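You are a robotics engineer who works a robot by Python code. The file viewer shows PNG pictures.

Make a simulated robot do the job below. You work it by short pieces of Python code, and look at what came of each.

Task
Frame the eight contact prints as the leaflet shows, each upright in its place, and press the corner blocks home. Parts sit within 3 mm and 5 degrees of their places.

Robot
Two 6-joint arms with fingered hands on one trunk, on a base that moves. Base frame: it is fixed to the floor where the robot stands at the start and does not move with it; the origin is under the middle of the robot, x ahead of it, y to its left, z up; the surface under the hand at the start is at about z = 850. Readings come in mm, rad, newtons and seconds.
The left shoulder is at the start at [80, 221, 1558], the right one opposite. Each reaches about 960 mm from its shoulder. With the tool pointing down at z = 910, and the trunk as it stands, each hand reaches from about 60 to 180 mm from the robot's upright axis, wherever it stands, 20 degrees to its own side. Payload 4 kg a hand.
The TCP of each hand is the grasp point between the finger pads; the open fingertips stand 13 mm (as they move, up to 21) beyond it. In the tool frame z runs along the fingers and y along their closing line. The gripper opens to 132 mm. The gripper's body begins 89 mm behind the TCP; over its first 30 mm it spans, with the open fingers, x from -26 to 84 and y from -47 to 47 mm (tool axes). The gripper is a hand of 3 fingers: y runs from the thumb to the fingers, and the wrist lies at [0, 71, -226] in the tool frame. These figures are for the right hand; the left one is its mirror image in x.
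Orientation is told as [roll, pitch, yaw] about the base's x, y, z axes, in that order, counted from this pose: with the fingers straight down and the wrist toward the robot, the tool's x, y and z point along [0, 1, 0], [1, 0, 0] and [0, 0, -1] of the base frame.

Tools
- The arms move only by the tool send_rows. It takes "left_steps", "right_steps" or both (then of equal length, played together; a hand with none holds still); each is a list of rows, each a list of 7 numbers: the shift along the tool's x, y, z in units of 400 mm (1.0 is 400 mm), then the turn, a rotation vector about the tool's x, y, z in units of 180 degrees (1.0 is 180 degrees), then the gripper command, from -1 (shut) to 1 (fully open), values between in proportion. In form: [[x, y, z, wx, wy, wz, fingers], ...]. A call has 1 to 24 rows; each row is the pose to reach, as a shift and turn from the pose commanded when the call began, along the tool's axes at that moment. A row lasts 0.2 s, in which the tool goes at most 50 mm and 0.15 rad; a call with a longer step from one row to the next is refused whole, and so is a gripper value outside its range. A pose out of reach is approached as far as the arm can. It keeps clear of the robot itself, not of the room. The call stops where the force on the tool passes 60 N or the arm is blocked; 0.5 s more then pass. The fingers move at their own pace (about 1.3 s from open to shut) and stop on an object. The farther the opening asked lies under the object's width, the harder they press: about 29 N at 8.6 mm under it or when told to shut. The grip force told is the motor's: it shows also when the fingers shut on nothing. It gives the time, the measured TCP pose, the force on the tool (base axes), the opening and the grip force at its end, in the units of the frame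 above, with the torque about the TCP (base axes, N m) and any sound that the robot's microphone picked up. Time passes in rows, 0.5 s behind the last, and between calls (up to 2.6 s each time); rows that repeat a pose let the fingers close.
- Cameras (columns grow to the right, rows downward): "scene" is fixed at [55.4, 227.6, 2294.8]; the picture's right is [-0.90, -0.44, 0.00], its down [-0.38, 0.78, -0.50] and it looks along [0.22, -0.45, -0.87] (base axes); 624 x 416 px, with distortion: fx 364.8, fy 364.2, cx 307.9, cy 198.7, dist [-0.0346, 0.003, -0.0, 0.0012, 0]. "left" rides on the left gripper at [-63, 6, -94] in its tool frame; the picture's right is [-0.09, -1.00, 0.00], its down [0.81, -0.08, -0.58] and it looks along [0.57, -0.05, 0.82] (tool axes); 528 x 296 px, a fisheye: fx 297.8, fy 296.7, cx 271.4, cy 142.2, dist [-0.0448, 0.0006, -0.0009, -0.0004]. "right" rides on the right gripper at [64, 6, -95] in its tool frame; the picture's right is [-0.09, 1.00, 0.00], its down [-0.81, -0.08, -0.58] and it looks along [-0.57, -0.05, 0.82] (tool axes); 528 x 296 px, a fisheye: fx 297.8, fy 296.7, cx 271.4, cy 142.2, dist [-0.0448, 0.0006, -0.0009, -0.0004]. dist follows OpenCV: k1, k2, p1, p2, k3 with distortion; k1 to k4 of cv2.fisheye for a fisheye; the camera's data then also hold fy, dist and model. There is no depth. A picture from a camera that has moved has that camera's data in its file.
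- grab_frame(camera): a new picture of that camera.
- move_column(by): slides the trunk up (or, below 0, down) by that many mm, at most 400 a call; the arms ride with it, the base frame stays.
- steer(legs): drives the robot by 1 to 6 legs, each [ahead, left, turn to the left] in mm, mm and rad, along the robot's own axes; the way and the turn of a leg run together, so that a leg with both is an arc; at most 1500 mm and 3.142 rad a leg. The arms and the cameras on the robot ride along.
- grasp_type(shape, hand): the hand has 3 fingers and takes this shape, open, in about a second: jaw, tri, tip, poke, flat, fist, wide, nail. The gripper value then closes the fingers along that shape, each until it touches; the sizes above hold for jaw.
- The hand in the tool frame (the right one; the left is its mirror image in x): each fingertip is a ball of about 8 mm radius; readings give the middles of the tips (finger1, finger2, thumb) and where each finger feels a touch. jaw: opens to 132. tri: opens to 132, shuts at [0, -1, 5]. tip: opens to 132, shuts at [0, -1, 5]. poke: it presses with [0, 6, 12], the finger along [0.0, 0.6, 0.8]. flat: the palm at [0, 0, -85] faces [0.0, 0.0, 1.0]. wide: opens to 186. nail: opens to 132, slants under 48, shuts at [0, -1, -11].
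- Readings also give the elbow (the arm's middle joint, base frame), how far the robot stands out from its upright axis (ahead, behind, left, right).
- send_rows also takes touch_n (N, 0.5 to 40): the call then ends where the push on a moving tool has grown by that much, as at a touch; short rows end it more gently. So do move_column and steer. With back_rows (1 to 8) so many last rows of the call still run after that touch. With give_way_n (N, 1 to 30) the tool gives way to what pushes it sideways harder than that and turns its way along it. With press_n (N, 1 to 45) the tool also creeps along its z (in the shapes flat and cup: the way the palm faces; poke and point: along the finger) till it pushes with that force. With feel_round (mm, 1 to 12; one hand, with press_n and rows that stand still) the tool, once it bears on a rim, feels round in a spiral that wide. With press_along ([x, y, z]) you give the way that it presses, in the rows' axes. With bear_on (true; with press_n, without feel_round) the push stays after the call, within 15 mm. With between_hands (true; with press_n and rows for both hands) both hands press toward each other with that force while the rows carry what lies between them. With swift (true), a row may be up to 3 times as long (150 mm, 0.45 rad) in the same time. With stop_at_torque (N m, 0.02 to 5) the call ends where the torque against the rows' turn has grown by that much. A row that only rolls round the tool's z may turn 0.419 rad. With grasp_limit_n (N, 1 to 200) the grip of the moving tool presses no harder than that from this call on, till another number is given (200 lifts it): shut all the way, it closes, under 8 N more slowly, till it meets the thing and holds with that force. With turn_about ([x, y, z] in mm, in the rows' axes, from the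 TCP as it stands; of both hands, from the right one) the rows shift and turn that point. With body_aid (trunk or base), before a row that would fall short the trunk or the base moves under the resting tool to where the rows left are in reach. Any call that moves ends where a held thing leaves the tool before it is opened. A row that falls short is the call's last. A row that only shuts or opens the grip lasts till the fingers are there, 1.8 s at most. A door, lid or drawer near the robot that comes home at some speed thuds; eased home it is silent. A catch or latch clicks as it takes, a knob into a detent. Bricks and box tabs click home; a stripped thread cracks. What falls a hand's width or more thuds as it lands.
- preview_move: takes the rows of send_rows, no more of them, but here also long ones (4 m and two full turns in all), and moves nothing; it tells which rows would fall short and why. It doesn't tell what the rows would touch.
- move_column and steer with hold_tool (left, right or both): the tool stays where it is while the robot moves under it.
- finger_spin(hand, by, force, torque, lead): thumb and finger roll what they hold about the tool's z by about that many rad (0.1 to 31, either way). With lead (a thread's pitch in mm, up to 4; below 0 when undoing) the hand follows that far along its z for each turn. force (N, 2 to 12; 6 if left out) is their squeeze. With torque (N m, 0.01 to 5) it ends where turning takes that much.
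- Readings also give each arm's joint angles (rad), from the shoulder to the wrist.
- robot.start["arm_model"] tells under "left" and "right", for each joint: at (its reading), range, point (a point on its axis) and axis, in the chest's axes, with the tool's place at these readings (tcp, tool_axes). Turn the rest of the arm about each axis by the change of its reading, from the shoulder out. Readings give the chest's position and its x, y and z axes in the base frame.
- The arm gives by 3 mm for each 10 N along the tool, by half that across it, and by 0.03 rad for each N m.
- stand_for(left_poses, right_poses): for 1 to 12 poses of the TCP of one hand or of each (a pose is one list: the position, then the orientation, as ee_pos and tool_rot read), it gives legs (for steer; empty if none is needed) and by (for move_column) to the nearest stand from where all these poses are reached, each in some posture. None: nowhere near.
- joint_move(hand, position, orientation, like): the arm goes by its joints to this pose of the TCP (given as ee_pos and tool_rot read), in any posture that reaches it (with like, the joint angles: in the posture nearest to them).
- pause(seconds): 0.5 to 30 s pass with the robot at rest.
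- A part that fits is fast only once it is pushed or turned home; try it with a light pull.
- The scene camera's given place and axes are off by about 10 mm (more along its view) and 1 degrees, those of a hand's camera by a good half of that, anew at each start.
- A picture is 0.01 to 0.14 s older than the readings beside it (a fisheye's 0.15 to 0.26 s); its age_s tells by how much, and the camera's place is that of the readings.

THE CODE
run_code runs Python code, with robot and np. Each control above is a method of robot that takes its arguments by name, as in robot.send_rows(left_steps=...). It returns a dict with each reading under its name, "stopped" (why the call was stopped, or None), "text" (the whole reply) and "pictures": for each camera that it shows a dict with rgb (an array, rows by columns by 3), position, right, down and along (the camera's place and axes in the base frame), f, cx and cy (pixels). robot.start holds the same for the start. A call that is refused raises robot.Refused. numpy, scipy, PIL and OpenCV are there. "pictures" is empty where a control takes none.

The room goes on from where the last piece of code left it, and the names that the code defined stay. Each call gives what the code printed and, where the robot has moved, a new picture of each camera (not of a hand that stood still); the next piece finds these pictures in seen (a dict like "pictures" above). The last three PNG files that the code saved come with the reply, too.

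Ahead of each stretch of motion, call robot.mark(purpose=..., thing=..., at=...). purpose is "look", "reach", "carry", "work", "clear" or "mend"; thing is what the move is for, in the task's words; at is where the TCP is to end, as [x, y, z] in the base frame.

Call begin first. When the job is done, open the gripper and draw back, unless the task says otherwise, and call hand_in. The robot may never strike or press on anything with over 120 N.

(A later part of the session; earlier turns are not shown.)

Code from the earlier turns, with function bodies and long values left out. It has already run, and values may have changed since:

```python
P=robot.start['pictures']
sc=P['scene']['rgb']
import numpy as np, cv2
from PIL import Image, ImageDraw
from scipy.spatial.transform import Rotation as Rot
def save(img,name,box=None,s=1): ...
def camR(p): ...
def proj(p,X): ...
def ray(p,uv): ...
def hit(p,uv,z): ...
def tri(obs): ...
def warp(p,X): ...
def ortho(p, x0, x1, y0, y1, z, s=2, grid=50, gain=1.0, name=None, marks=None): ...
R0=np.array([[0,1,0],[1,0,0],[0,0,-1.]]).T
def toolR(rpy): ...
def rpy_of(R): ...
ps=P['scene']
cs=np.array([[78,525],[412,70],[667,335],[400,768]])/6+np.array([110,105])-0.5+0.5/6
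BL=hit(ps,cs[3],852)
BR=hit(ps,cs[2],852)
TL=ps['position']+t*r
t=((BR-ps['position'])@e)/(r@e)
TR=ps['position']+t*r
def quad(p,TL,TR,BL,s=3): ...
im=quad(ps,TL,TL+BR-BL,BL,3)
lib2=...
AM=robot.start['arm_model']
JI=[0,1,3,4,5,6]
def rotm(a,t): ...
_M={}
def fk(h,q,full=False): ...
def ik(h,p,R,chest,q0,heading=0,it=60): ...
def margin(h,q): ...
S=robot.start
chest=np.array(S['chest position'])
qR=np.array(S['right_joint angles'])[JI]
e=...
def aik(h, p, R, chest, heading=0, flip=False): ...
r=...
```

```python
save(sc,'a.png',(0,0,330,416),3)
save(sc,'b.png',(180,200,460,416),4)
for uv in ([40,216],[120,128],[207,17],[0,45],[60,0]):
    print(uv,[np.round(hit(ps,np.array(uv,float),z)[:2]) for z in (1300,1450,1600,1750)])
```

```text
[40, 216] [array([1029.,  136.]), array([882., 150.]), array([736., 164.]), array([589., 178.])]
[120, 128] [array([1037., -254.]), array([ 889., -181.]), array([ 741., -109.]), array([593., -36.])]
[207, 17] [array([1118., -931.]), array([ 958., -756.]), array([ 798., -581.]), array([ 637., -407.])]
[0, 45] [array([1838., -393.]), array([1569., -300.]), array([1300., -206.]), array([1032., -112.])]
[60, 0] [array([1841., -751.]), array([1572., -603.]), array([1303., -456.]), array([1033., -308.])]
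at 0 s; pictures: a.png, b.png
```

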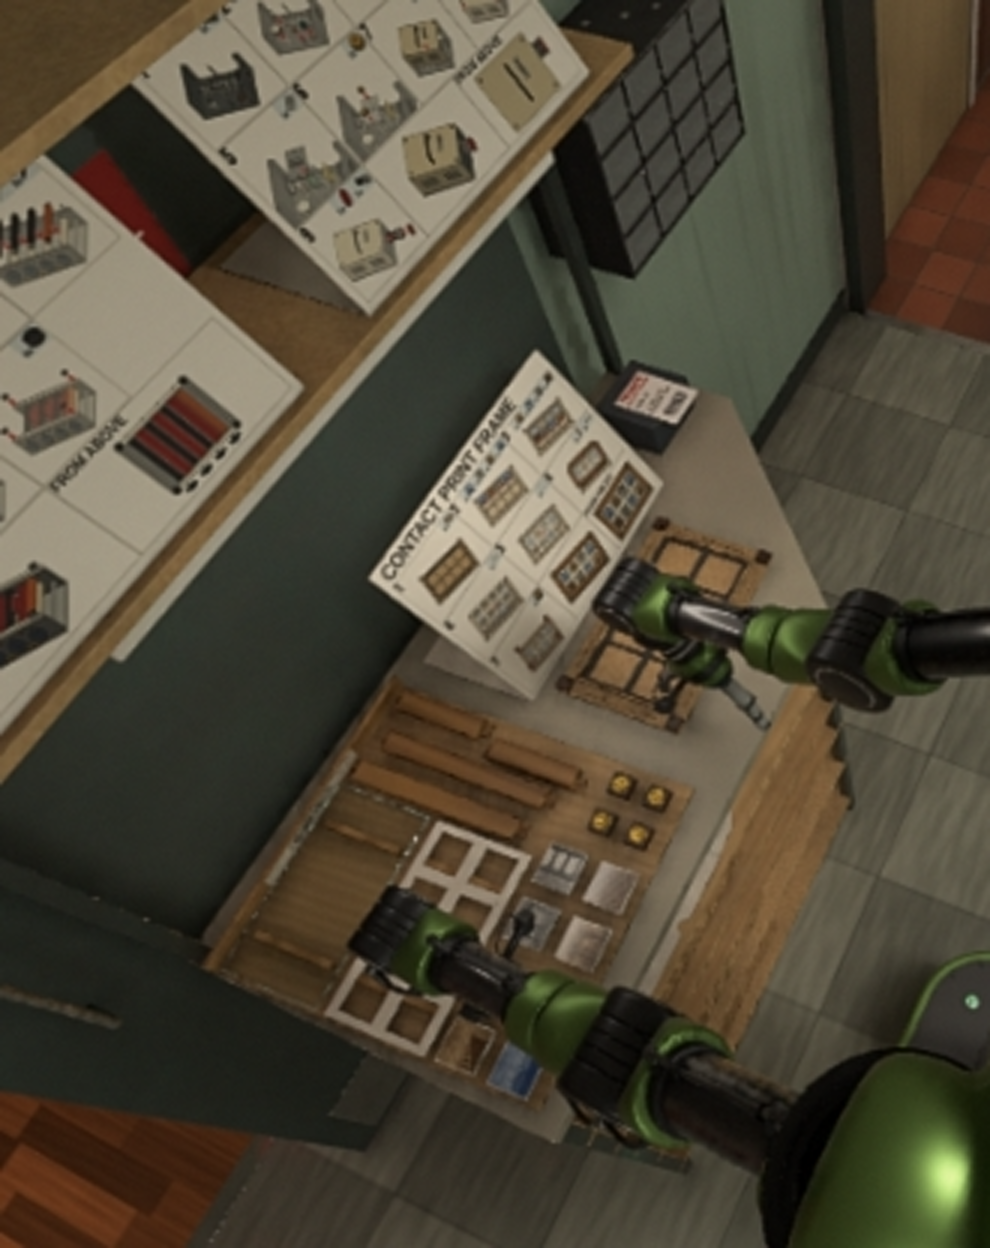

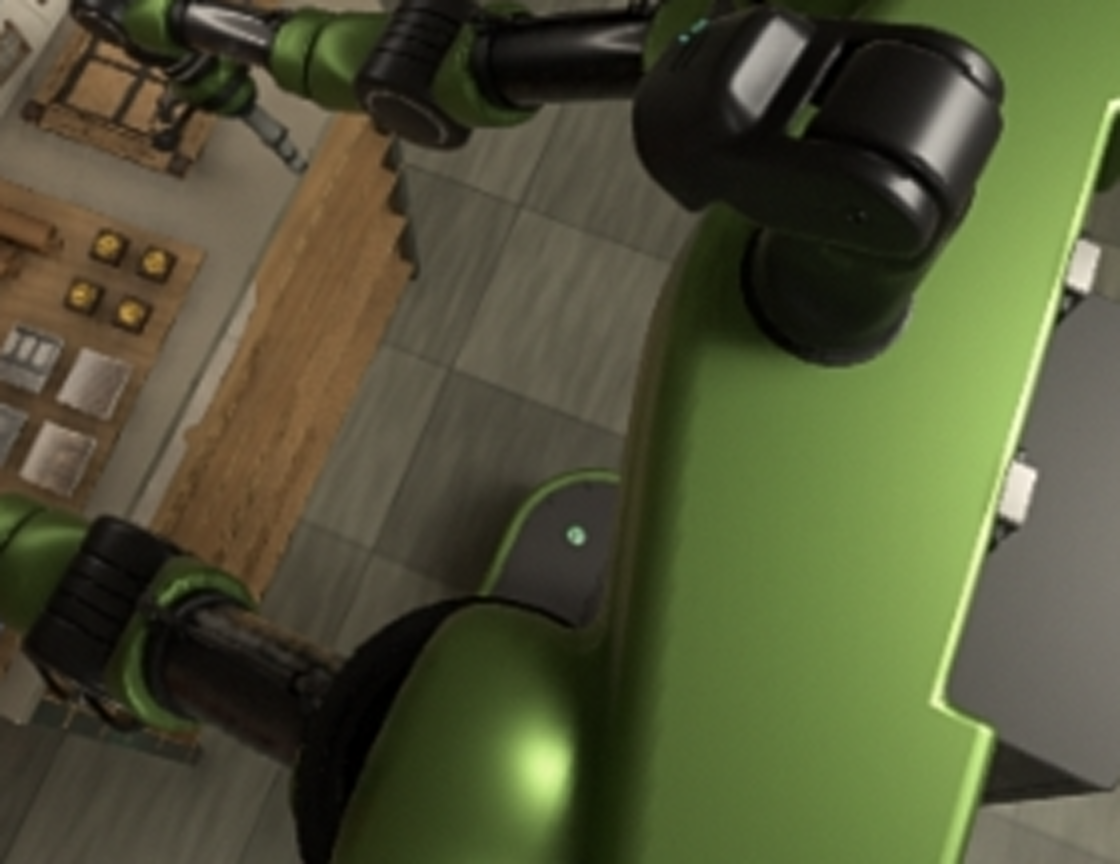

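```python
lib3 = r'''
import pickle
ST={'r':robot.start,'grip':{'left':1.0,'right':1.0}}
PICS={}
def pose(h,r=None):
    r=r or ST['r']; return np.array(r[h+'_ee_pos'],float),toolR(r[h+'_tool_rot'])
def chest_of(r=None):
    r=r or ST['r']; a=r['chest axes'][0]; return np.array(r['chest position'],float),np.arctan2(a[1],a[0])
def show(r,h='right'):
    print('t',r['time'],'stop:',r['stopped'],'| pos',r[h+'_ee_pos'],'rpy',np.round(np.degrees(r[h+'_tool_rot']),1),'F',r[h+'_contact_force'],'T',r[h+'_wrist_torque'],'w',r[h+'_gripper_width'],'gf',r[h+'_grip_force'])
    known=('time','left_','right_','trunk','robot x','stands','chest')
    for l in r['text'].split('\n'):
        if not l.startswith(known) or 'touch' in l: print('   ',l)
def keep(r,name=None,h='right'):
    ST['r']=r
    if name and r.get('pictures'):
        for c,p in r['pictures'].items():
            if c!='scene':
                p=dict(p); p['tcp'],p['R']=pose(c,r)
            PICS[name+'_'+c]=p
    return r
def dense(wps,blend=30,n=40):
    # wps: list of (pos,R); rounds the corners; returns fine samples
    out=[]
    def lerp(a,b,t):
        rv=Rot.from_matrix(b[1]@a[1].T).as_rotvec()
        return (a[0]+(b[0]-a[0])*t,Rot.from_rotvec(rv*t).as_matrix()@a[1])
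    wps=[(np.array(p,float),R) for p,R in wps]; N=len(wps); cur=wps[0]
    for i in range(1,N):
        if i<N-1 and blend>0:
            l0=np.linalg.norm(wps[i][0]-wps[i-1][0]); l1=np.linalg.norm(wps[i+1][0]-wps[i][0])
            a=lerp(wps[i],wps[i-1],min(.49,blend/max(l0,1e-6))); b=lerp(wps[i],wps[i+1],min(.49,blend/max(l1,1e-6)))
            out+=[lerp(cur,a,t) for t in np.arange(n)/n]
            out+=[lerp(lerp(a,wps[i],t),lerp(wps[i],b,t),t) for t in np.arange(n//2)/(n//2)]
            cur=b
        else:
            out+=[lerp(cur,wps[i],t) for t in np.arange(n)/n]; cur=wps[i]
    out.append(wps[-1]); return out
def timed(D,v=45,w=0.135,nrows=None,ease=(True,True)):
    P_=np.array([d[0] for d in D]); Rs=Rot.from_matrix(np.array([d[1] for d in D]))
    c=np.maximum(np.linalg.norm(np.diff(P_,axis=0),axis=1)/v,(Rs[1:]*Rs[:-1].inv()).magnitude()/w)+1e-9
    s=np.r_[0,np.cumsum(c)]; L=s[-1]
    def prof(n):
        sp=np.ones(n); k=np.arange(n)
        if ease[0]: sp=np.minimum(sp,0.4+0.35*k)
        if ease[1]: sp=np.minimum(sp,0.25+0.3*k[::-1])
        return sp
    n=1
    while prof(n).sum()<L: n+=1
    if nrows: n=max(n,nrows)
    t=np.cumsum(prof(n)); t=t/t[-1]*L; t[-1]=L
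    from scipy.spatial.transform import Slerp
    RR=Slerp(s,Rs)(np.clip(t,0,L)).as_matrix()
    return [(np.array([np.interp(x,s,P_[:,j]) for j in range(3)]),RR[i]) for i,x in enumerate(t)]
def to_rows(base,poses,g):
    p0,Ra=base; g=np.broadcast_to(g,(len(poses),))
    return [list(map(float,np.r_[Ra.T@(p-p0)/400,Rot.from_matrix(Ra.T@R).as_rotvec()/np.pi,gg])) for (p,R),gg in zip(poses,g)]
def check(h,poses,ch=None,hd=None):
    if ch is None: ch,hd=chest_of()
    ms=[];qs=[]
    for p,R in poses:
        q=aik(h,np.array(p)+[0,0,5],R,ch,hd); qs.append(q); ms.append(-9 if q is None else margin(h,q))
    jump=max([np.abs(a-b).max() for a,b in zip(qs[:-1],qs[1:]) if a is not None and b is not None]+[0])
    return np.array(ms),jump
def plan(h,wps,blend=30,start=None,**k): return timed(dense([start or pose(h)]+list(wps),blend),**k)
def run(h,poses,g=None,name=None,quiet=False,**kw):
    if g is None: g=ST['grip'][h]
    g=np.array(np.broadcast_to(g,(len(poses),)),float)
    n=len(poses); k=int(np.ceil(n/24)); idx=np.array_split(np.arange(n),k); base=pose(h)
    for ii in idx:
        r=robot.send_rows(**{h+'_steps':to_rows(base,[poses[i] for i in ii],g[ii])},**kw)
        keep(r,name); base=poses[ii[-1]]; ST['grip'][h]=float(g[ii[-1]])
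        if r['stopped']: break
    if not quiet: show(r,h)
    return r
def prev(h,poses):
    if len(poses)>24: poses=[poses[i] for i in np.round(np.linspace(0,len(poses)-1,24)).astype(int)]
    r=robot.preview_move(**{h+'_steps':to_rows(pose(h),poses,ST['grip'][h])}); return r['text']
def Rz(d): return rotm([0,0,1],np.radians(d))
def Ry(d): return rotm([0,1,0],np.radians(d))
def Rx(d): return rotm([1,0,0],np.radians(d))
def down(yaw): return Rz(yaw)@R0
_p=robot.start['pictures']['right']; _t,_R=pose('right',robot.start)
CAM_T=_R.T@(_p['position']-_t); CAM_R=_R.T@camR(_p)
def fakecam(p,R):
    c=dict(robot.start['pictures']['right']); M=R@CAM_R
    c.update(position=np.array(p)+R@CAM_T,right=M[:,0],down=M[:,1],along=M[:,2]); return c
'''
open('lib3.py','w').write(lib3); exec(lib3)
for c in ('left','right','scene'):
    p=dict(P[c]); 
    if c!='scene': p['tcp'],p['R']=pose(c)
    PICS['start_'+c]=p
print(CAM_T)
Lbl=np.array([877,-135,852.]); Le=Rz(4.7)@[0,-1,0]; Lu=Rz(4.7)@[.5,0,.866]; Ln=Rz(4.7)@[-.866,0,.5]
def lf(u,v): return Lbl+u*Le+v*Lu
def simview(p,R,name):
    c=fakecam(p,R); im=Image.fromarray(P['right']['rgb'].copy()); D=ImageDraw.Draw(im)
    for u in (0,140,280,420): D.line([tuple(x) for x in proj(c,np.array([lf(u,v) for v in np.linspace(0,297,20)]))],fill=(255,0,0))
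    for v in (0,92,178,265,297): D.line([tuple(x) for x in proj(c,np.array([lf(u,v) for u in np.linspace(0,420,20)]))],fill=(255,0,0))
    return np.array(im)
def lookpose(campos,tilt,yaw):
    R=Rz(yaw)@Ry(-tilt)@down(90); return campos-R@CAM_T,R
A=lookpose(lf(210,130)+Ln*270,32,4.7); B=lookpose(lf(320,70)+Ln*165,18,0)
save(np.vstack([simview(*A,''),simview(*B,'')]),'a.png',None,2)
for cz in (1558,1500,1450):
    print(cz,A[0],B[0],check('right',[A,B],np.array([201,113,cz]),0.06))
```

```text
[ 63.29   6.11 -93.85]
1558 [ 829.52 -355.75 1053.53] [ 884.89 -468.88  925.42] (array([ 0.94, -9.  ]), 0)
1500 [ 829.52 -355.75 1053.53] [ 884.89 -468.88  925.42] (array([0.8 , 0.65]), np.float64(1.0450944895153182))
1450 [ 829.52 -355.75 1053.53] [ 884.89 -468.88  925.42] (array([0.67, 0.88]), np.float64(0.9035358710032706))
at 0 s; pictures: a.png
```

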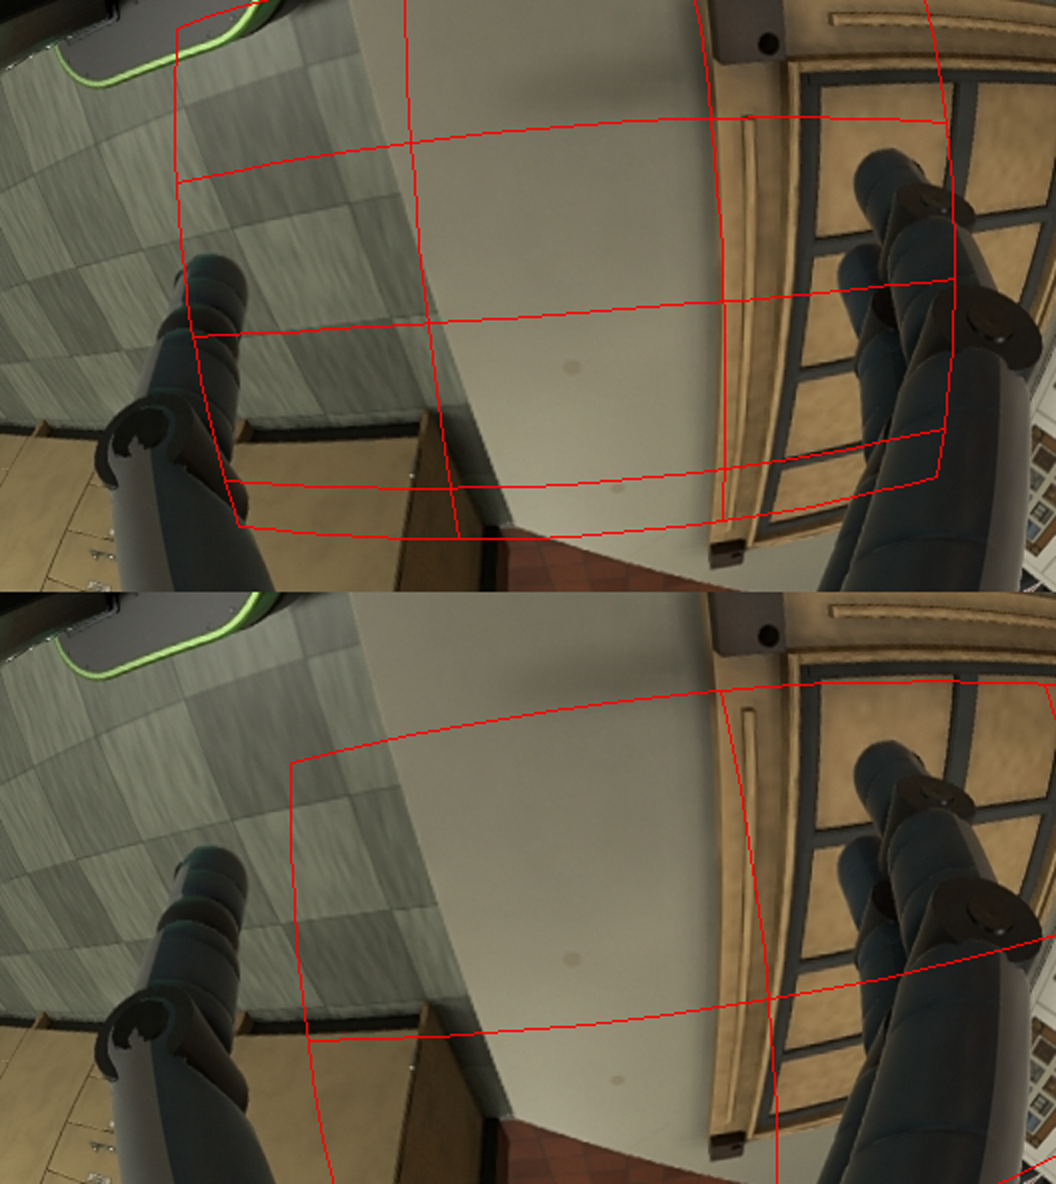

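```python
robot.mark(purpose='reach',thing='contact prints and frame (drive up to the table)',at=[809,-71,942])
r=keep(robot.steer(legs=[[200,107,0.06]]),'drive1'); print(r['text'])
```

```text
time: 2.8
left_ee_pos: [779.0, 366.7, 943.5]
left_tool_rot: [0.001, 0.002, 0.061]
left_contact_force: [-0.5, 0.3, -0.5]
left_wrist_torque: [-0.02, 0.0, 0.01]
left_gripper_width: 131.7
left_grip_force: 0.1
left_shape: jaw
left_fingertips: [[-12.3, 74.8, 4.9], [11.4, 73.4, 4.8], [0.0, -74.9, 3.8]]
left_joint angles: [0.0, 0.674, 0.0, 0.656, 0.0, -2.025, 0.0]
left_elbow: [522.9, 351.2, 1291.0]
right_ee_pos: [805.4, -73.5, 942.2]
right_tool_rot: [0.0, 0.003, 0.064]
right_contact_force: [0.0, 0.5, -1.1]
right_wrist_torque: [0.0, -0.01, 0.01]
right_gripper_width: 131.7
right_grip_force: 0.0
right_shape: jaw
right_fingertips: [[12.4, 74.1, 5.4], [-12.6, 73.7, 4.8], [0.5, -75.7, 4.3]]
right_joint angles: [0.0, 0.675, 0.0, 0.653, 0.0, -2.026, 0.0]
right_elbow: [551.6, -91.0, 1289.4]
trunk travel left (down, up): [-811.0, 29.0]
robot x, y, heading: [195.3, 108.9, 0.059]
stands out: [725.0, 290.0, 292.0, 293.0]
chest position: [198.2, 110.0, 1559.3]
chest axes: [[0.9981, 0.0621, -0.0028], [-0.0621, 0.9981, 0.0003], [0.0028, -0.0001, 1.0]]
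at 3 s; pictures: scene, right, left
```

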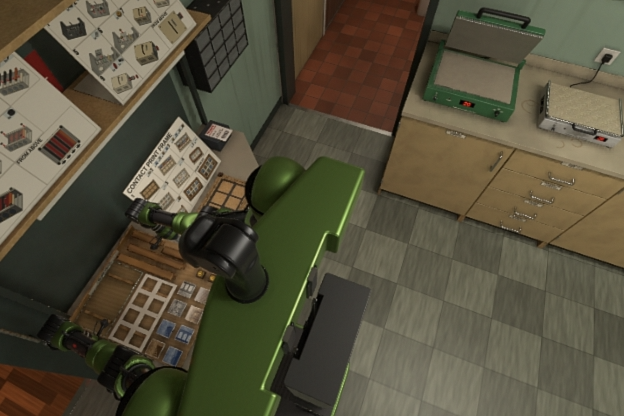

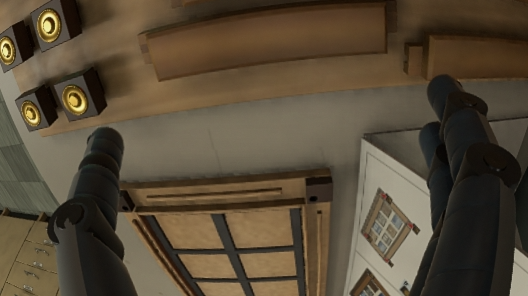

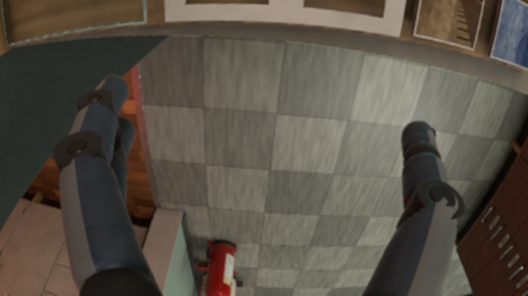

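```python
save(PICS['drive1_right']['rgb'],'a.png',None,3)
save(PICS['drive1_left']['rgb'],'b.png',(0,0,528,120),3)
ortho(PICS['drive1_scene'],500,1100,-130,420,850,s=2,gain=1.4,name='c.png')
```

```text
Traceback (most recent call last):
  File "code9", line 2, in <module>
    save(PICS['drive1_right']['rgb'],'a.png',None,3)
         ~~~~^^^^^^^^^^^^^^^^
KeyError: 'drive1_right'
at 3 s; pictures: none, as the robot has not moved
```

```python
def snap(name,cams=('right',)):
    for c in cams:
        r=robot.grab_frame(camera=c); p=dict(r['pictures'][c])
        if c!='scene': p['tcp'],p['R']=pose(c)
        PICS[name+'_'+c]=p
    return PICS[name+'_'+cams[0]]
for c,p in seen.items():
    p=dict(p)
    if c!='scene': p['tcp'],p['R']=pose(c)
    PICS['drive1_'+c]=p
r=robot.grab_frame(camera='right'); print(r.keys(), r['text'])
p=PICS['drive1_right']; print(p['R'].T@(p['position']-p['tcp']),p['position'],r['pictures']['right']['position'])
save(PICS['drive1_right']['rgb'],'a.png',None,3)
save(PICS['drive1_left']['rgb'],'b.png',(0,0,528,120),3)
ortho(PICS['drive1_scene'],500,1100,-130,420,850,s=2,gain=1.4,name='c.png')
```

```text
dict_keys(['stopped', 'text', 'taken', 'pictures']) taken
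[ 62.65   5.63 -95.12] [ 807.3  -10.6 1037.3] [ 807.3  -10.6 1037.3]
at 3 s; pictures: a.png, b.png, c.png
```

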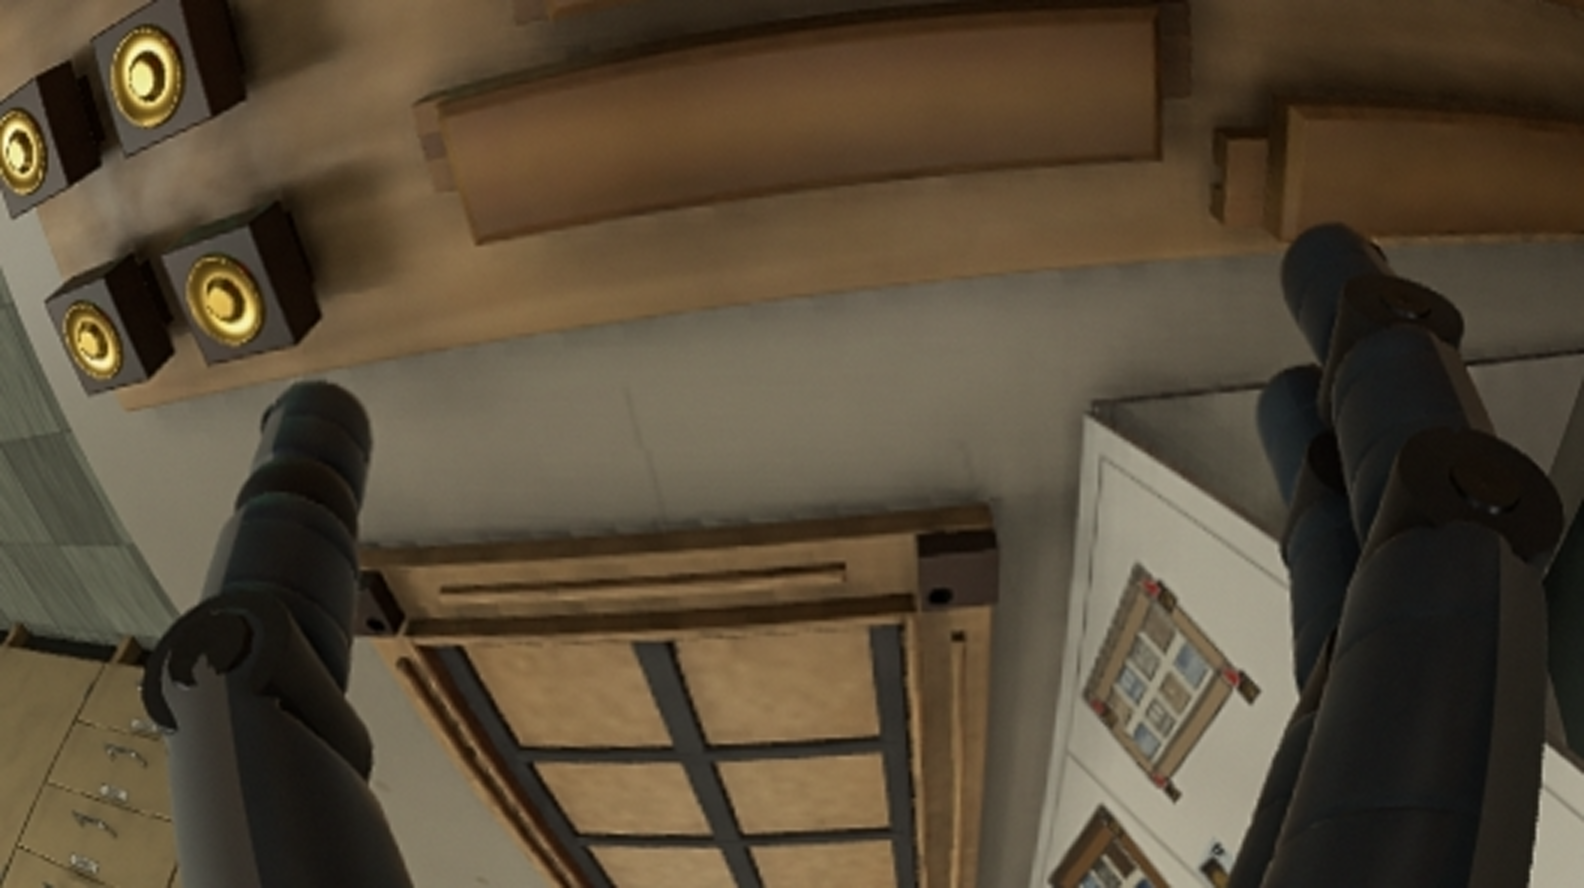

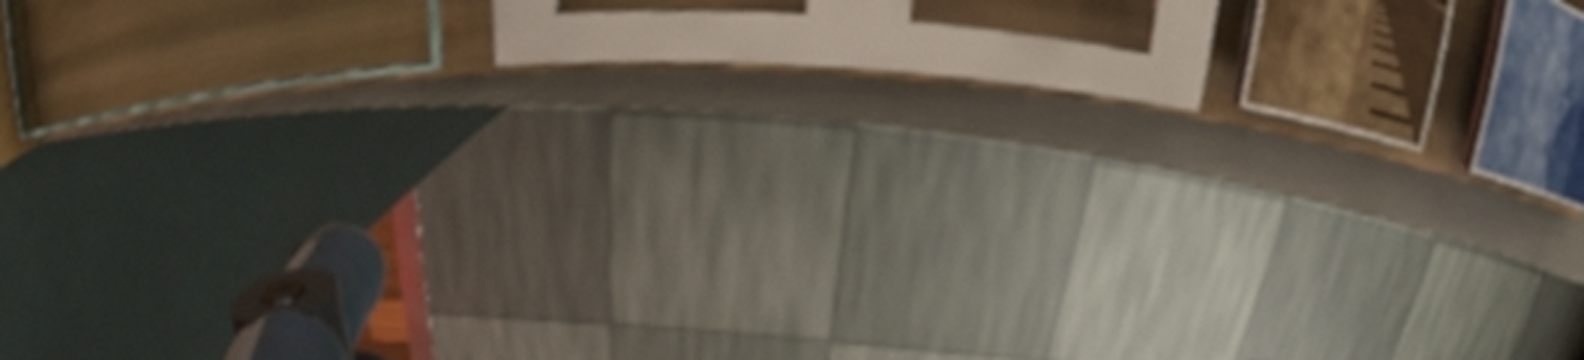

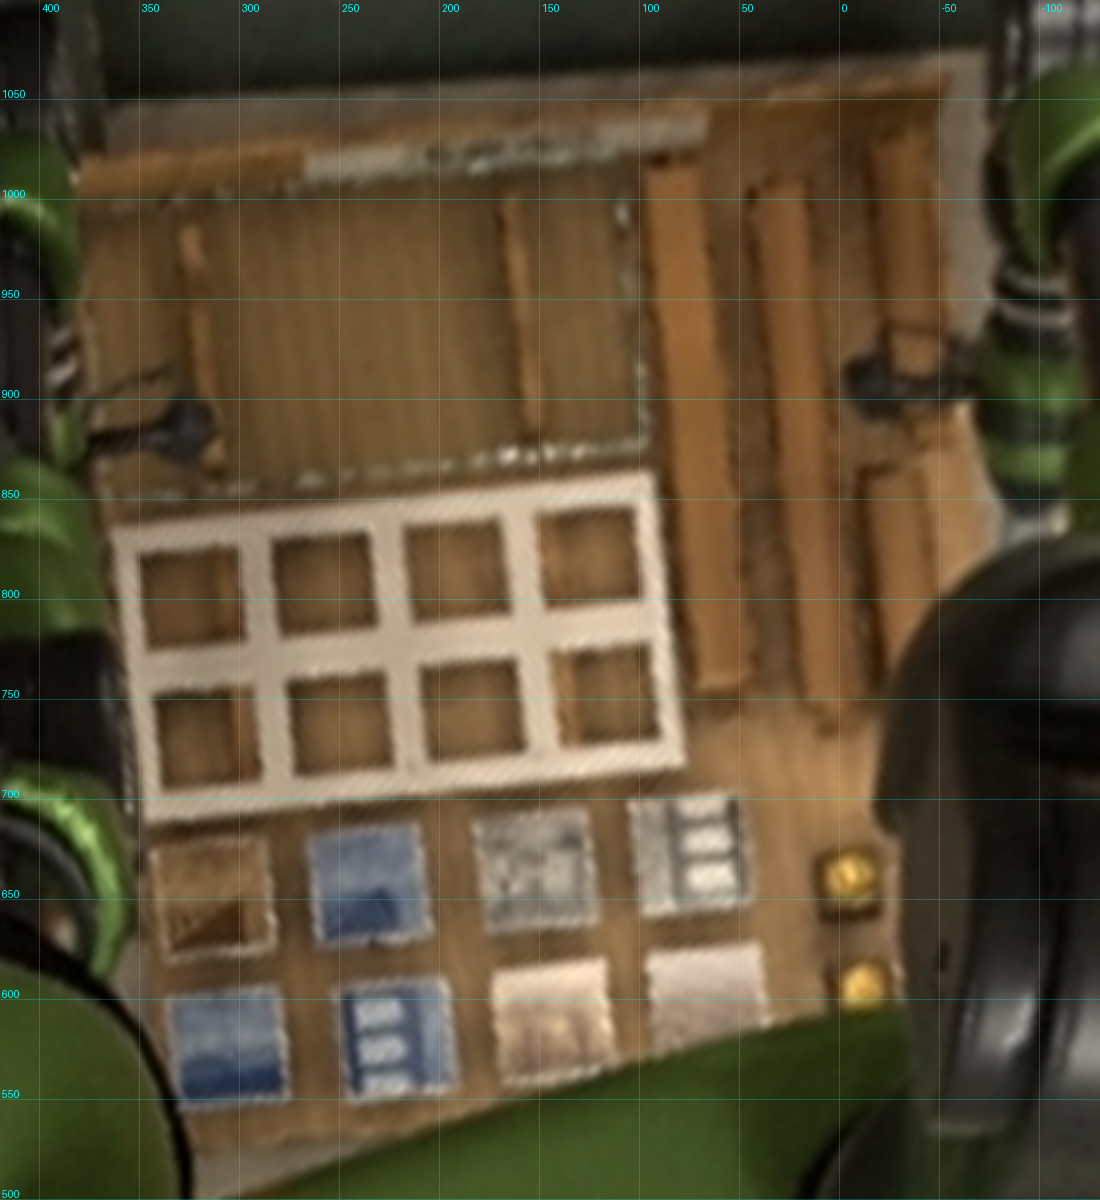

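```python
A=lookpose(lf(220,118)+Ln*262,27,2)
pr=plan('right',[([790,-200,1020],Ry(-10)@down(45)),A],blend=80)
ch,hd=chest_of()
q0=np.array(ST['r']['left_joint angles'])[JI]; q1=np.array([1.15,0.25,1.35,0,-1.75,0])
pl0=pose('left'); f0=fk('left',q0)
D=[]
for t in np.linspace(0,1,60):
    p_,R_=fk('left',q0+(q1-q0)*t); Rc=rotm([0,0,1],hd)
    D.append((pl0[0]+Rc@(p_-f0[0]),Rc@R_@f0[1].T@Rc.T@pl0[1]))
pl=timed(D); n=max(len(pl),len(pr)); print(len(pl),len(pr))
pl=timed(D,nrows=n); pr=plan('right',[([790,-200,1020],Ry(-10)@down(45)),A],blend=80,nrows=n)
print(np.array([p for p,_ in pl])[::3]); print(A[0])
print(check('right',pr),check('left',pl))
print(robot.preview_move(left_steps=to_rows(pose('left'),pl,1),right_steps=to_rows(pose('right'),pr,1))['text'])
```

```text
16 15
[[778.78 384.26 941.71]
 [760.16 503.46 932.34]
 [706.93 624.13 927.98]
 [623.34 726.21 929.75]
 [515.71 802.15 937.67]
 [449.15 830.64 944.67]]
[ 826.85 -370.67 1030.3 ]
(array([-0.04, -0.08, -0.12, -0.12, -0.1 , -0.06,  0.  ,  0.09,  0.19,  0.3 ,  0.42,  0.55,  0.69,  0.8 ,  0.88,  0.91]), np.float64(0.16575403431641111)) (array([0.  , 0.01, 0.03, 0.05, 0.07, 0.09, 0.1 , 0.12, 0.14, 0.16, 0.18, 0.2 , 0.22, 0.23, 0.25, 0.25]), np.float64(0.08368968673098844))
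right hand would fall short: row 1, 2, 3, 4, 5, 6, 7, 8, 9, 10, 11, 12, 13, 14 (row 1: joint 5 at its end (1 is at the shoulder); short by 9.0 mm and 0.035 rad; another posture of the arm reaches the last pose; with body_aid the robot looks for a place from which the rows are in reach)
left fingertips at the last pose, as now bent (base frame): [[481.0, 888.0, 977.0], [459.0, 897.0, 977.0], [425.0, 772.0, 901.0]]
right fingertips at the last pose, as now bent (base frame): [[814.0, -297.0, 1022.0], [835.0, -296.0, 1033.0], [829.0, -446.0, 1028.0]]
at 3 s; pictures: scene
```

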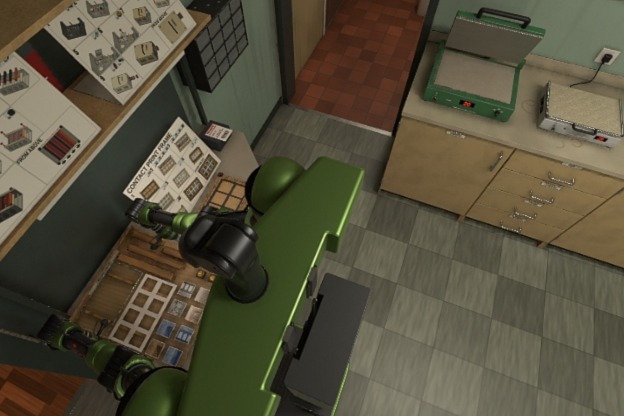

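```python
lib4=r'''
SAG=np.array([0,0,5.])
def qof(h,ps_,ch=None,hd=None):
    if ch is None: ch,hd=chest_of()
    return aik(h,np.array(ps_[0],float)+SAG,ps_[1],ch,hd)
def fkw(h,q,ch=None,hd=None):
    if ch is None: ch,hd=chest_of()
    Rc=rotm([0,0,1],hd); p,R=fk(h,q); return ch+Rc@p-SAG,Rc@R
def jseg(h,a,b,n=50,qb=None,ch=None,hd=None):
    qa=qof(h,a,ch,hd); qb=qof(h,b,ch,hd) if qb is None else np.array(qb,float)
    fa=fkw(h,qa,ch,hd); fb=fkw(h,qb,ch,hd); b=b or fb
    ra=Rot.from_matrix(a[1]@fa[1].T).as_rotvec(); rb=Rot.from_matrix(b[1]@fb[1].T).as_rotvec(); out=[]
    for t in np.linspace(0,1,n):
        p,R=fkw(h,qa+(qb-qa)*t,ch,hd)
        out.append((p+(1-t)*(a[0]-fa[0])+t*(b[0]-fb[0]),Rot.from_rotvec((1-t)*ra+t*rb).as_matrix()@R))
    return out
def pp_(poses,k=1):
    for p,R in poses[::k]: print('  ',np.round(p),np.round(np.degrees(rpy_of(R))))
'''
open('lib4.py','w').write(lib4); exec(lib4)
Dr=jseg('right',pose('right'),A); Dl=jseg('left',pose('left'),None,qb=[1.3,0.15,1.9,0,-1.85,0])
n=max(len(timed(Dr)),len(timed(Dl))); pr=timed(Dr,nrows=n); pl=timed(Dl,nrows=n)
pp_(pr,2); pp_(pl,2)
print(robot.preview_move(left_steps=to_rows(pose('left'),pl,1),right_steps=to_rows(pose('right'),pr,1))['text'])
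```

```text
[812. -78. 941.] [ 1. -2.  5.]
   [ 837. -101.  938.] [  3. -10.  12.]
   [ 859. -130.  941.] [  2. -18.  21.]
   [ 874. -163.  949.] [ -2. -25.  32.]
   [ 881. -199.  961.] [ -9. -28.  46.]
   [ 879. -236.  974.] [-17. -27.  60.]
   [ 870. -276.  989.] [-23. -21.  72.]
   [ 855. -316. 1006.] [-27. -13.  82.]
   [ 836. -354. 1022.] [-27.  -4.  89.]
   [ 827. -371. 1030.] [-27.   0.  92.]
   [781. 384. 944.] [ 0. -1.  5.]
   [784. 463. 950.] [ 0. -7. 14.]
   [769. 550. 961.] [ -0. -13.  23.]
   [737. 632. 976.] [ -0. -20.  32.]
   [690. 706. 996.] [ -0. -26.  41.]
   [ 630.  768. 1019.] [ -0. -32.  50.]
   [ 559.  817. 1045.] [ -0. -38.  58.]
   [ 482.  850. 1075.] [ -0. -44.  67.]
   [ 407.  867. 1105.] [ -0. -49.  75.]
   [ 374.  870. 1118.] [ -0. -52.  78.]
every row is in reach
left fingertips at the last pose, as now bent (base frame): [[393.0, 917.0, 1172.0], [369.0, 922.0, 1171.0], [362.0, 828.0, 1056.0]]
right fingertips at the last pose, as now bent (base frame): [[814.0, -297.0, 1022.0], [835.0, -296.0, 1033.0], [829.0, -446.0, 1028.0]]
at 3 s; pictures: scene
```

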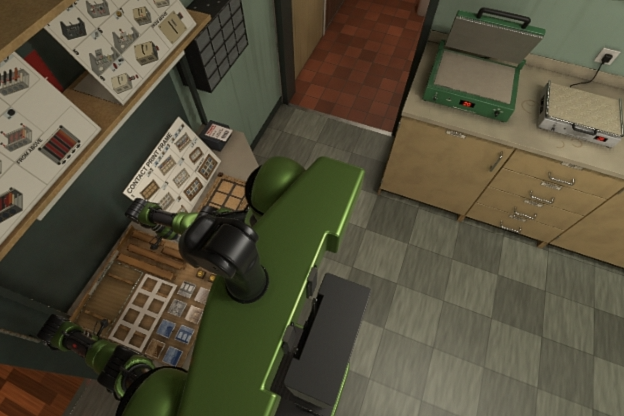

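```python
a=pose('right')
Dr2=[(a[0]+(A[0]-a[0])*t+np.array([-15,0,12])*np.sin(np.pi*t),R) for t,(p,R) in zip(np.linspace(0,1,len(Dr)),Dr)]
Dl=jseg('left',pose('left'),None,qb=[1.25,0.0,1.85,0,-1.9,0])
n=max(len(timed(Dr2)),len(timed(Dl))); pr=timed(Dr2,nrows=n); pl=timed(Dl,nrows=n)
print(check('right',pr)); pp_(pl,3)
txt=robot.preview_move(left_steps=to_rows(pose('left'),pl,1),right_steps=to_rows(pose('right'),pr,1))['text']; print(txt)
if txt.startswith('every') and min(p[2] for p,_ in pl)>925:
    robot.mark(purpose='look',thing='leaflet',at=list(A[0]))
    r=keep(robot.send_rows(left_steps=to_rows(pose('left'),pl,1),right_steps=to_rows(pose('right'),pr,1)),'lookA'); print(r['text']); print(list(r['pictures']))
    p=snap('lookA'); save(p['rgb'][::-1,::-1],'a.png',None,3)
```

```text
(array([-0.04, -0.06, -0.05, -0.02,  0.03,  0.1 ,  0.17,  0.25,  0.34,  0.43,  0.51,  0.6 ,  0.69,  0.77,  0.84,  0.89,  0.91]), np.float64(0.18124562507891295))
   [778. 384. 942.] [ 0. -1.  5.]
   [755. 501. 936.] [-0. -8. 19.]
   [694. 615. 940.] [ -0. -15.  33.]
   [601. 705. 955.] [ -0. -23.  47.]
   [486. 761. 982.] [ -0. -30.  62.]
   [ 388.  777. 1012.] [ -0. -37.  74.]
right hand would fall short: row 1, 2, 3, 4, 5, 6, 7, 8, 9, 10, 11 (row 1: joint 5 at its end (1 is at the shoulder); short by 8.0 mm and 0.052 rad; another posture of the arm reaches the last pose; with body_aid the robot looks for a place from which the rows are in reach)
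left fingertips at the last pose, as now bent (base frame): [[402.0, 834.0, 1055.0], [379.0, 840.0, 1055.0], [361.0, 722.0, 966.0]]
right fingertips at the last pose, as now bent (base frame): [[814.0, -297.0, 1022.0], [835.0, -296.0, 1033.0], [829.0, -446.0, 1028.0]]
at 3 s; pictures: scene
```

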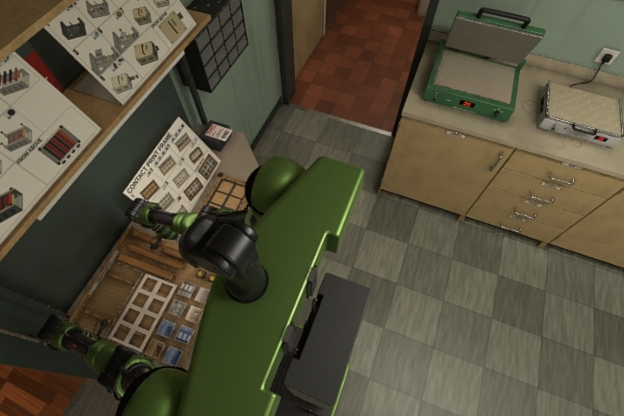

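```python
lib5=r'''
from scipy.ndimage import maximum_filter1d, gaussian_filter1d
def shoulder(h,ch=None,hd=None):
    if ch is None: ch,hd=chest_of()
    return ch+rotm([0,0,1],hd)@_M[h]['pt'][1]
def relax(h,D,lim=-1.93,ch=None,hd=None,ramp=4):
    sh=shoulder(h,ch,hd); T=[]; AX=[]
    for p,R in D:
        d=p-sh; ax=np.array([d[1],-d[0],0]); ax/=np.linalg.norm(ax); AX.append(ax); t=0
        while t<1.0:
            q=qof(h,(p,rotm(ax,t)@R),ch,hd)
            if q is not None and q[4]>lim: break
            t+=0.02
        T.append(t if t<1.0 else 0)
    T=np.array(T); n=len(T); k=max(3,n//8)
    T=gaussian_filter1d(maximum_filter1d(T,k),k/3,mode='nearest')
    i=np.arange(n); T*=np.clip(np.minimum(i,n-1-i)/ramp,0,1)
    return [(p,rotm(ax,t)@R) for (p,R),ax,t in zip(D,AX,T)]
'''
open('lib5.py','w').write(lib5); exec(lib5)
Dr3=relax('right',Dr2,ramp=3)
Dl=jseg('left',pose('left'),None,qb=[1.25,0.08,1.85,0,-1.88,0])
n=max(len(timed(Dr3)),len(timed(Dl))); pr=timed(Dr3,nrows=n); pl=timed(Dl,nrows=n)
print(check('right',pr)); pp_(pr,2)
txt=robot.preview_move(left_steps=to_rows(pose('left'),pl,1),right_steps=to_rows(pose('right'),pr,1))['text']; print(txt)
if txt.startswith('every') and min(p[2] for p,_ in pl)>925:
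    robot.mark(purpose='look',thing='leaflet',at=list(A[0]))
    r=keep(robot.send_rows(left_steps=to_rows(pose('left'),pl,1),right_steps=to_rows(pose('right'),pr,1)),'lookA'); print(r['text']); print(list(r['pictures']))
    p=snap('lookA'); save(p['rgb'][::-1,::-1],'a.png',None,3)
```

```text
(array([-0.02, -0.02,  0.02,  0.09,  0.13,  0.13,  0.15,  0.17,  0.24,  0.33,  0.42,  0.51,  0.6 ,  0.68,  0.77,  0.84,  0.89,  0.91]), np.float64(0.19618537636070638))
   [805. -76. 943.] [ 0. -3.  4.]
   [804. -85. 947.] [  1. -15.   6.]
   [ 802. -114.  959.] [ -1. -26.  14.]
   [ 800. -169.  981.] [ -3. -27.  29.]
   [ 801. -218.  997.] [ -8. -28.  44.]
   [ 805. -259. 1008.] [-17. -26.  61.]
   [ 812. -300. 1017.] [-24. -20.  74.]
   [ 820. -339. 1025.] [-27. -10.  85.]
   [ 826. -366. 1030.] [-27.  -2.  91.]
right hand would fall short: row 2, 3 (row 2: joint 5 at its end (1 is at the shoulder); short by 7.0 mm and 0.122 rad; another posture of the arm reaches the last pose; with body_aid the robot looks for a place from which the rows are in reach)
left fingertips at the last pose, as now bent (base frame): [[413.0, 874.0, 1101.0], [390.0, 880.0, 1101.0], [374.0, 771.0, 1000.0]]
right fingertips at the last pose, as now bent (base frame): [[814.0, -297.0, 1022.0], [835.0, -296.0, 1033.0], [829.0, -446.0, 1028.0]]
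at 3 s; pictures: scene
```

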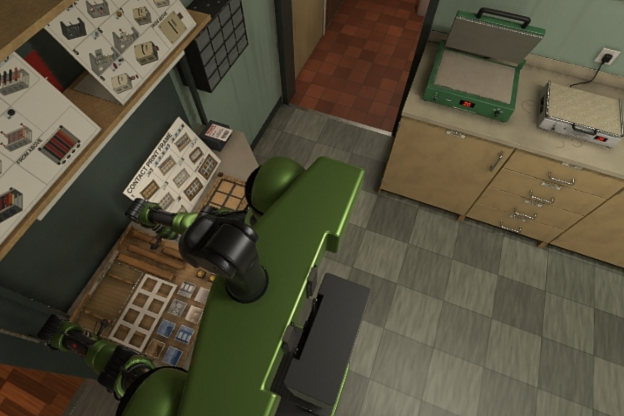

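```python
ts=np.linspace(0,1,len(Dr))
Dr3=[(p+np.array([-62,0,8])*np.sin(np.pi*t)**2,R) for t,(p,R) in zip(ts,Dr)]
n=max(len(timed(Dr3)),len(timed(Dl))); pr=timed(Dr3,nrows=n); pl=timed(Dl,nrows=n)
print(check('right',pr)); pp_(pr,2)
tips=np.array([[12,74,5],[-12,74,5],[0,-75,4.]])
cl=min(((p+R@t_-Lbl)@Ln) for p,R in pr for t_ in tips if (p+R@t_-Lbl)@Le>-20); print('clear',cl)
txt=robot.preview_move(left_steps=to_rows(pose('left'),pl,1),right_steps=to_rows(pose('right'),pr,1))['text']; print(txt)
if txt.startswith('every') and cl>45:
    robot.mark(purpose='look',thing='leaflet',at=list(A[0]))
    r=keep(robot.send_rows(left_steps=to_rows(pose('left'),pl,1),right_steps=to_rows(pose('right'),pr,1)),'lookA'); print(r['text']); print(list(r['pictures']))
    p=snap('lookA'); save(p['rgb'][::-1,::-1],'a.png',None,3)
```

```text
(array([0.02, 0.05, 0.08, 0.11, 0.14, 0.19, 0.24, 0.3 , 0.37, 0.45, 0.53, 0.6 , 0.68, 0.75, 0.82, 0.87, 0.9 , 0.91]), np.float64(0.12914420996406628))
   [812. -79. 941.] [ 1. -2.  5.]
   [ 827. -103.  939.] [  3. -11.  12.]
   [ 827. -134.  946.] [  2. -19.  22.]
   [ 820. -170.  958.] [ -3. -26.  35.]
   [ 819. -208.  972.] [-11. -28.  50.]
   [ 829. -249.  985.] [-19. -25.  64.]
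   [ 840. -291.  998.] [-25. -19.  76.]
   [ 841. -335. 1014.] [-27.  -9.  86.]
   [ 830. -365. 1028.] [-27.  -1.  91.]
clear 37.61062890529469
every row is in reach
left fingertips at the last pose, as now bent (base frame): [[413.0, 874.0, 1101.0], [390.0, 880.0, 1101.0], [374.0, 771.0, 1000.0]]
right fingertips at the last pose, as now bent (base frame): [[814.0, -297.0, 1022.0], [835.0, -296.0, 1033.0], [829.0, -446.0, 1028.0]]
at 3 s; pictures: scene
```

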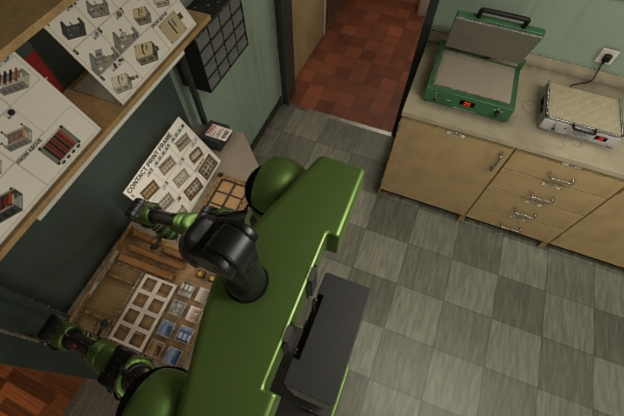

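```python
print(hit(PICS['drive1_right'],np.array([1090/3,418/3]),850))
Dr3=[(p+np.array([-70,0,16])*np.sin(np.pi*t**0.9)**2,R) for t,(p,R) in zip(ts,Dr)]
n=max(len(timed(Dr3)),len(timed(Dl))); pr=timed(Dr3,nrows=n); pl=timed(Dl,nrows=n)
cl=min(((p+R@t_-Lbl)@Ln) for p,R in pr for t_ in tips if (p+R@t_-Lbl)@Le>-20); print('clear',cl)
txt=robot.preview_move(left_steps=to_rows(pose('left'),pl,1),right_steps=to_rows(pose('right'),pr,1))['text']; print(txt)
if txt.startswith('every') and cl>40:
    robot.mark(purpose='look',thing='leaflet',at=list(A[0]))
    r=keep(robot.send_rows(left_steps=to_rows(pose('left'),pl,1),right_steps=to_rows(pose('right'),pr,1)),'lookA'); print(r['text']); print(list(r['pictures']))
    p=snap('lookA'); save(p['rgb'][::-1,::-1],'a.png',None,3)
```

```text
[ 876.23 -141.52  850.  ]
clear 51.55121016205682
every row is in reach
left fingertips at the last pose, as now bent (base frame): [[413.0, 874.0, 1101.0], [390.0, 880.0, 1101.0], [374.0, 771.0, 1000.0]]
right fingertips at the last pose, as now bent (base frame): [[814.0, -297.0, 1022.0], [835.0, -296.0, 1033.0], [829.0, -446.0, 1028.0]]
time: 7.6
left_ee_pos: [386.2, 822.3, 1054.7]
left_tool_rot: [-0.006, -0.746, 1.316]
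left_contact_force: [-1.4, -0.1, -1.0]
left_wrist_torque: [0.02, 0.02, 0.01]
left_gripper_width: 131.7
left_grip_force: 0.0
left_shape: jaw
left_fingertips: [[-12.3, 74.8, 4.9], [11.4, 73.4, 4.8], [0.0, -74.9, 3.8]]
left_joint angles: [1.265, 0.077, 0.0, 1.843, 0.007, -1.871, -0.012]
left_elbow: [274.8, 399.8, 1188.0]
right_ee_pos: [825.6, -369.6, 1030.0]
right_tool_rot: [-0.471, -0.003, 1.599]
right_contact_force: [-0.4, -0.3, 0.2]
right_wrist_torque: [-0.02, -0.01, 0.0]
right_gripper_width: 131.7
right_grip_force: 0.1
right_shape: jaw
right_fingertips: [[12.4, 74.1, 5.4], [-12.6, 73.7, 4.8], [0.5, -75.7, 4.3]]
right_joint angles: [0.49, 0.255, 0.0, 1.504, -0.494, -1.096, -1.777]
right_elbow: [408.0, -161.9, 1206.6]
left joints allow a turn about the tool's z of: [2.793, -2.967]
right joints allow a turn about the tool's z of: [5.236, -0.873]
trunk travel left (down, up): [-811.0, 29.0]
robot x, y, heading: [195.3, 108.8, 0.059]
stands out: [627.0, 290.0, 771.0, 604.0]
chest position: [196.2, 109.5, 1558.2]
chest axes: [[0.9981, 0.0621, -0.0017], [-0.0621, 0.9981, -0.0003], [0.0017, 0.0004, 1.0]]
[]
at 8 s; pictures: scene, right, left, a.png
```

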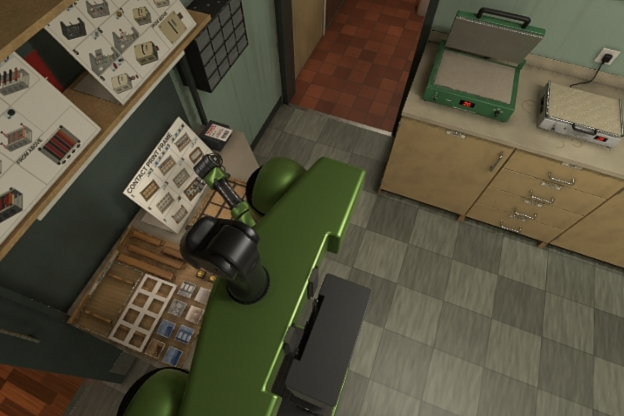

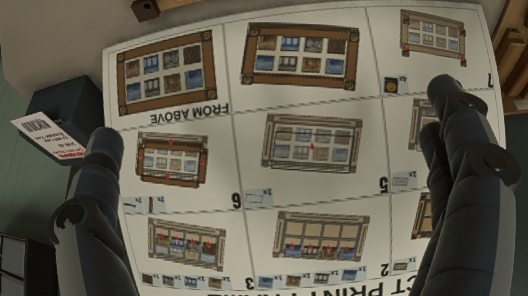

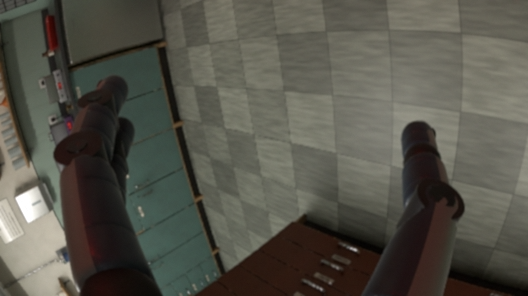

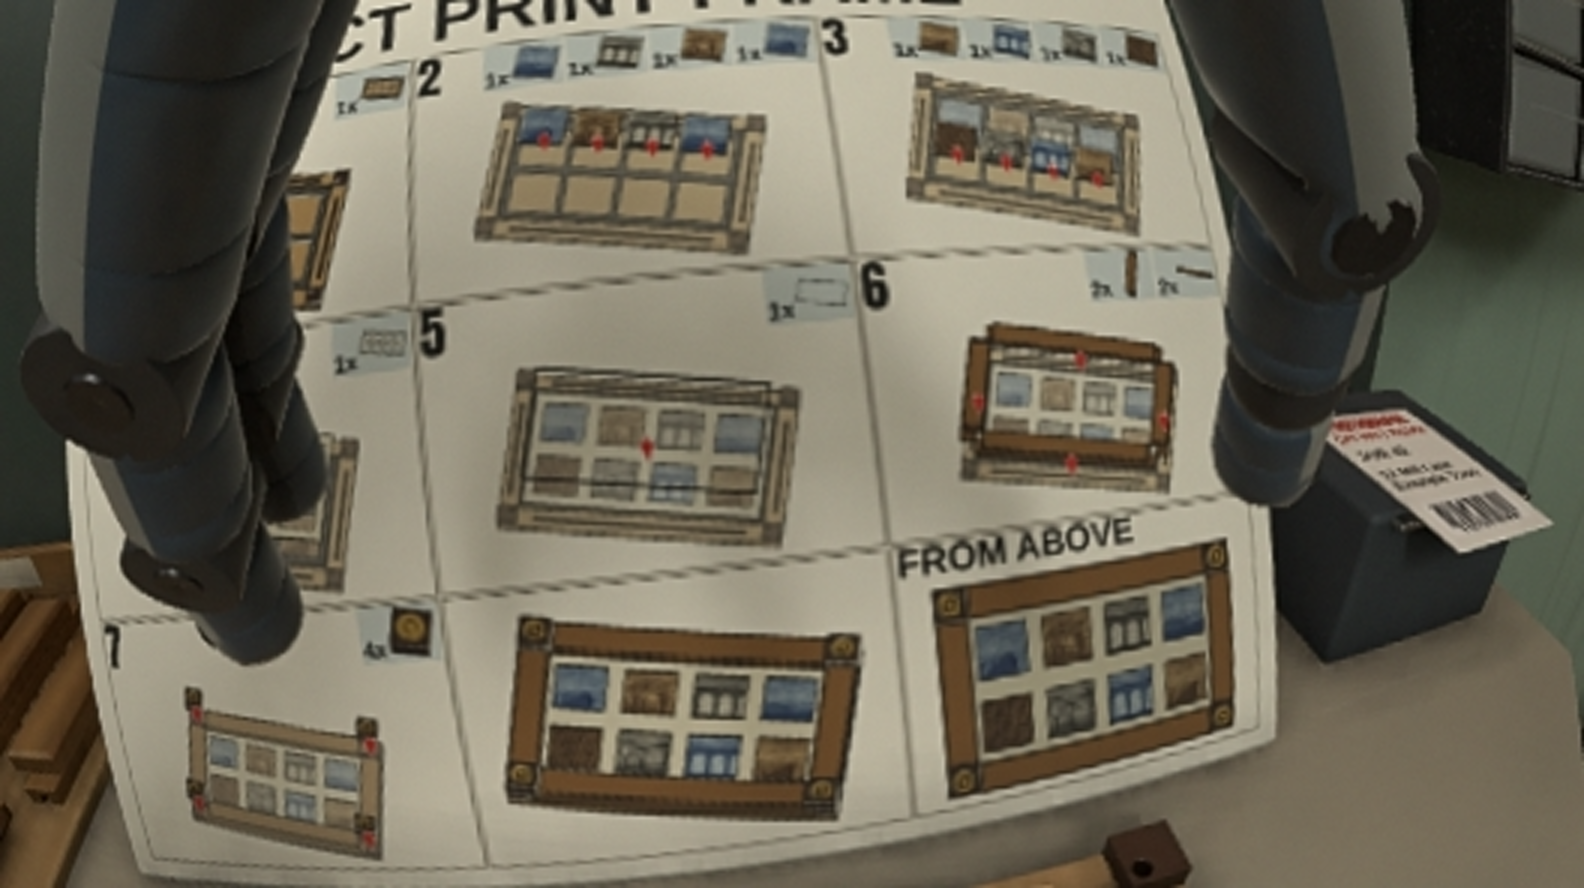

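```python
def snapavg(name,n=6,cam='right'):
    ims=[];p=None
    for i in range(n):
        p=dict(robot.grab_frame(camera=cam)['pictures'][cam]); ims.append(p['rgb'].astype(float))
    p['rgb']=np.clip(np.mean(ims,0)+.5,0,255).astype(np.uint8); p['sd']=np.std(ims,0).mean()
    if cam!='scene': p['tcp'],p['R']=pose(cam)
    PICS[name+'_'+cam]=p; return p
p=snapavg('lookA',8); print(p['sd'],p['R'].T@(p['position']-p['tcp']))
def g(im,k=1.6): return np.clip(im.astype(float)*k,0,255).astype(np.uint8)
im=g(p['rgb'][::-1,::-1])
save(im,'a.png',(300,170,420,275),11)
save(im,'b.png',(160,195,295,280),11)
save(im,'c.png',(150,0,400,90),6)
```

```text
2.897343836743928 [ 62.76   5.48 -95.79]
at 8 s; pictures: a.png, b.png, c.png
```

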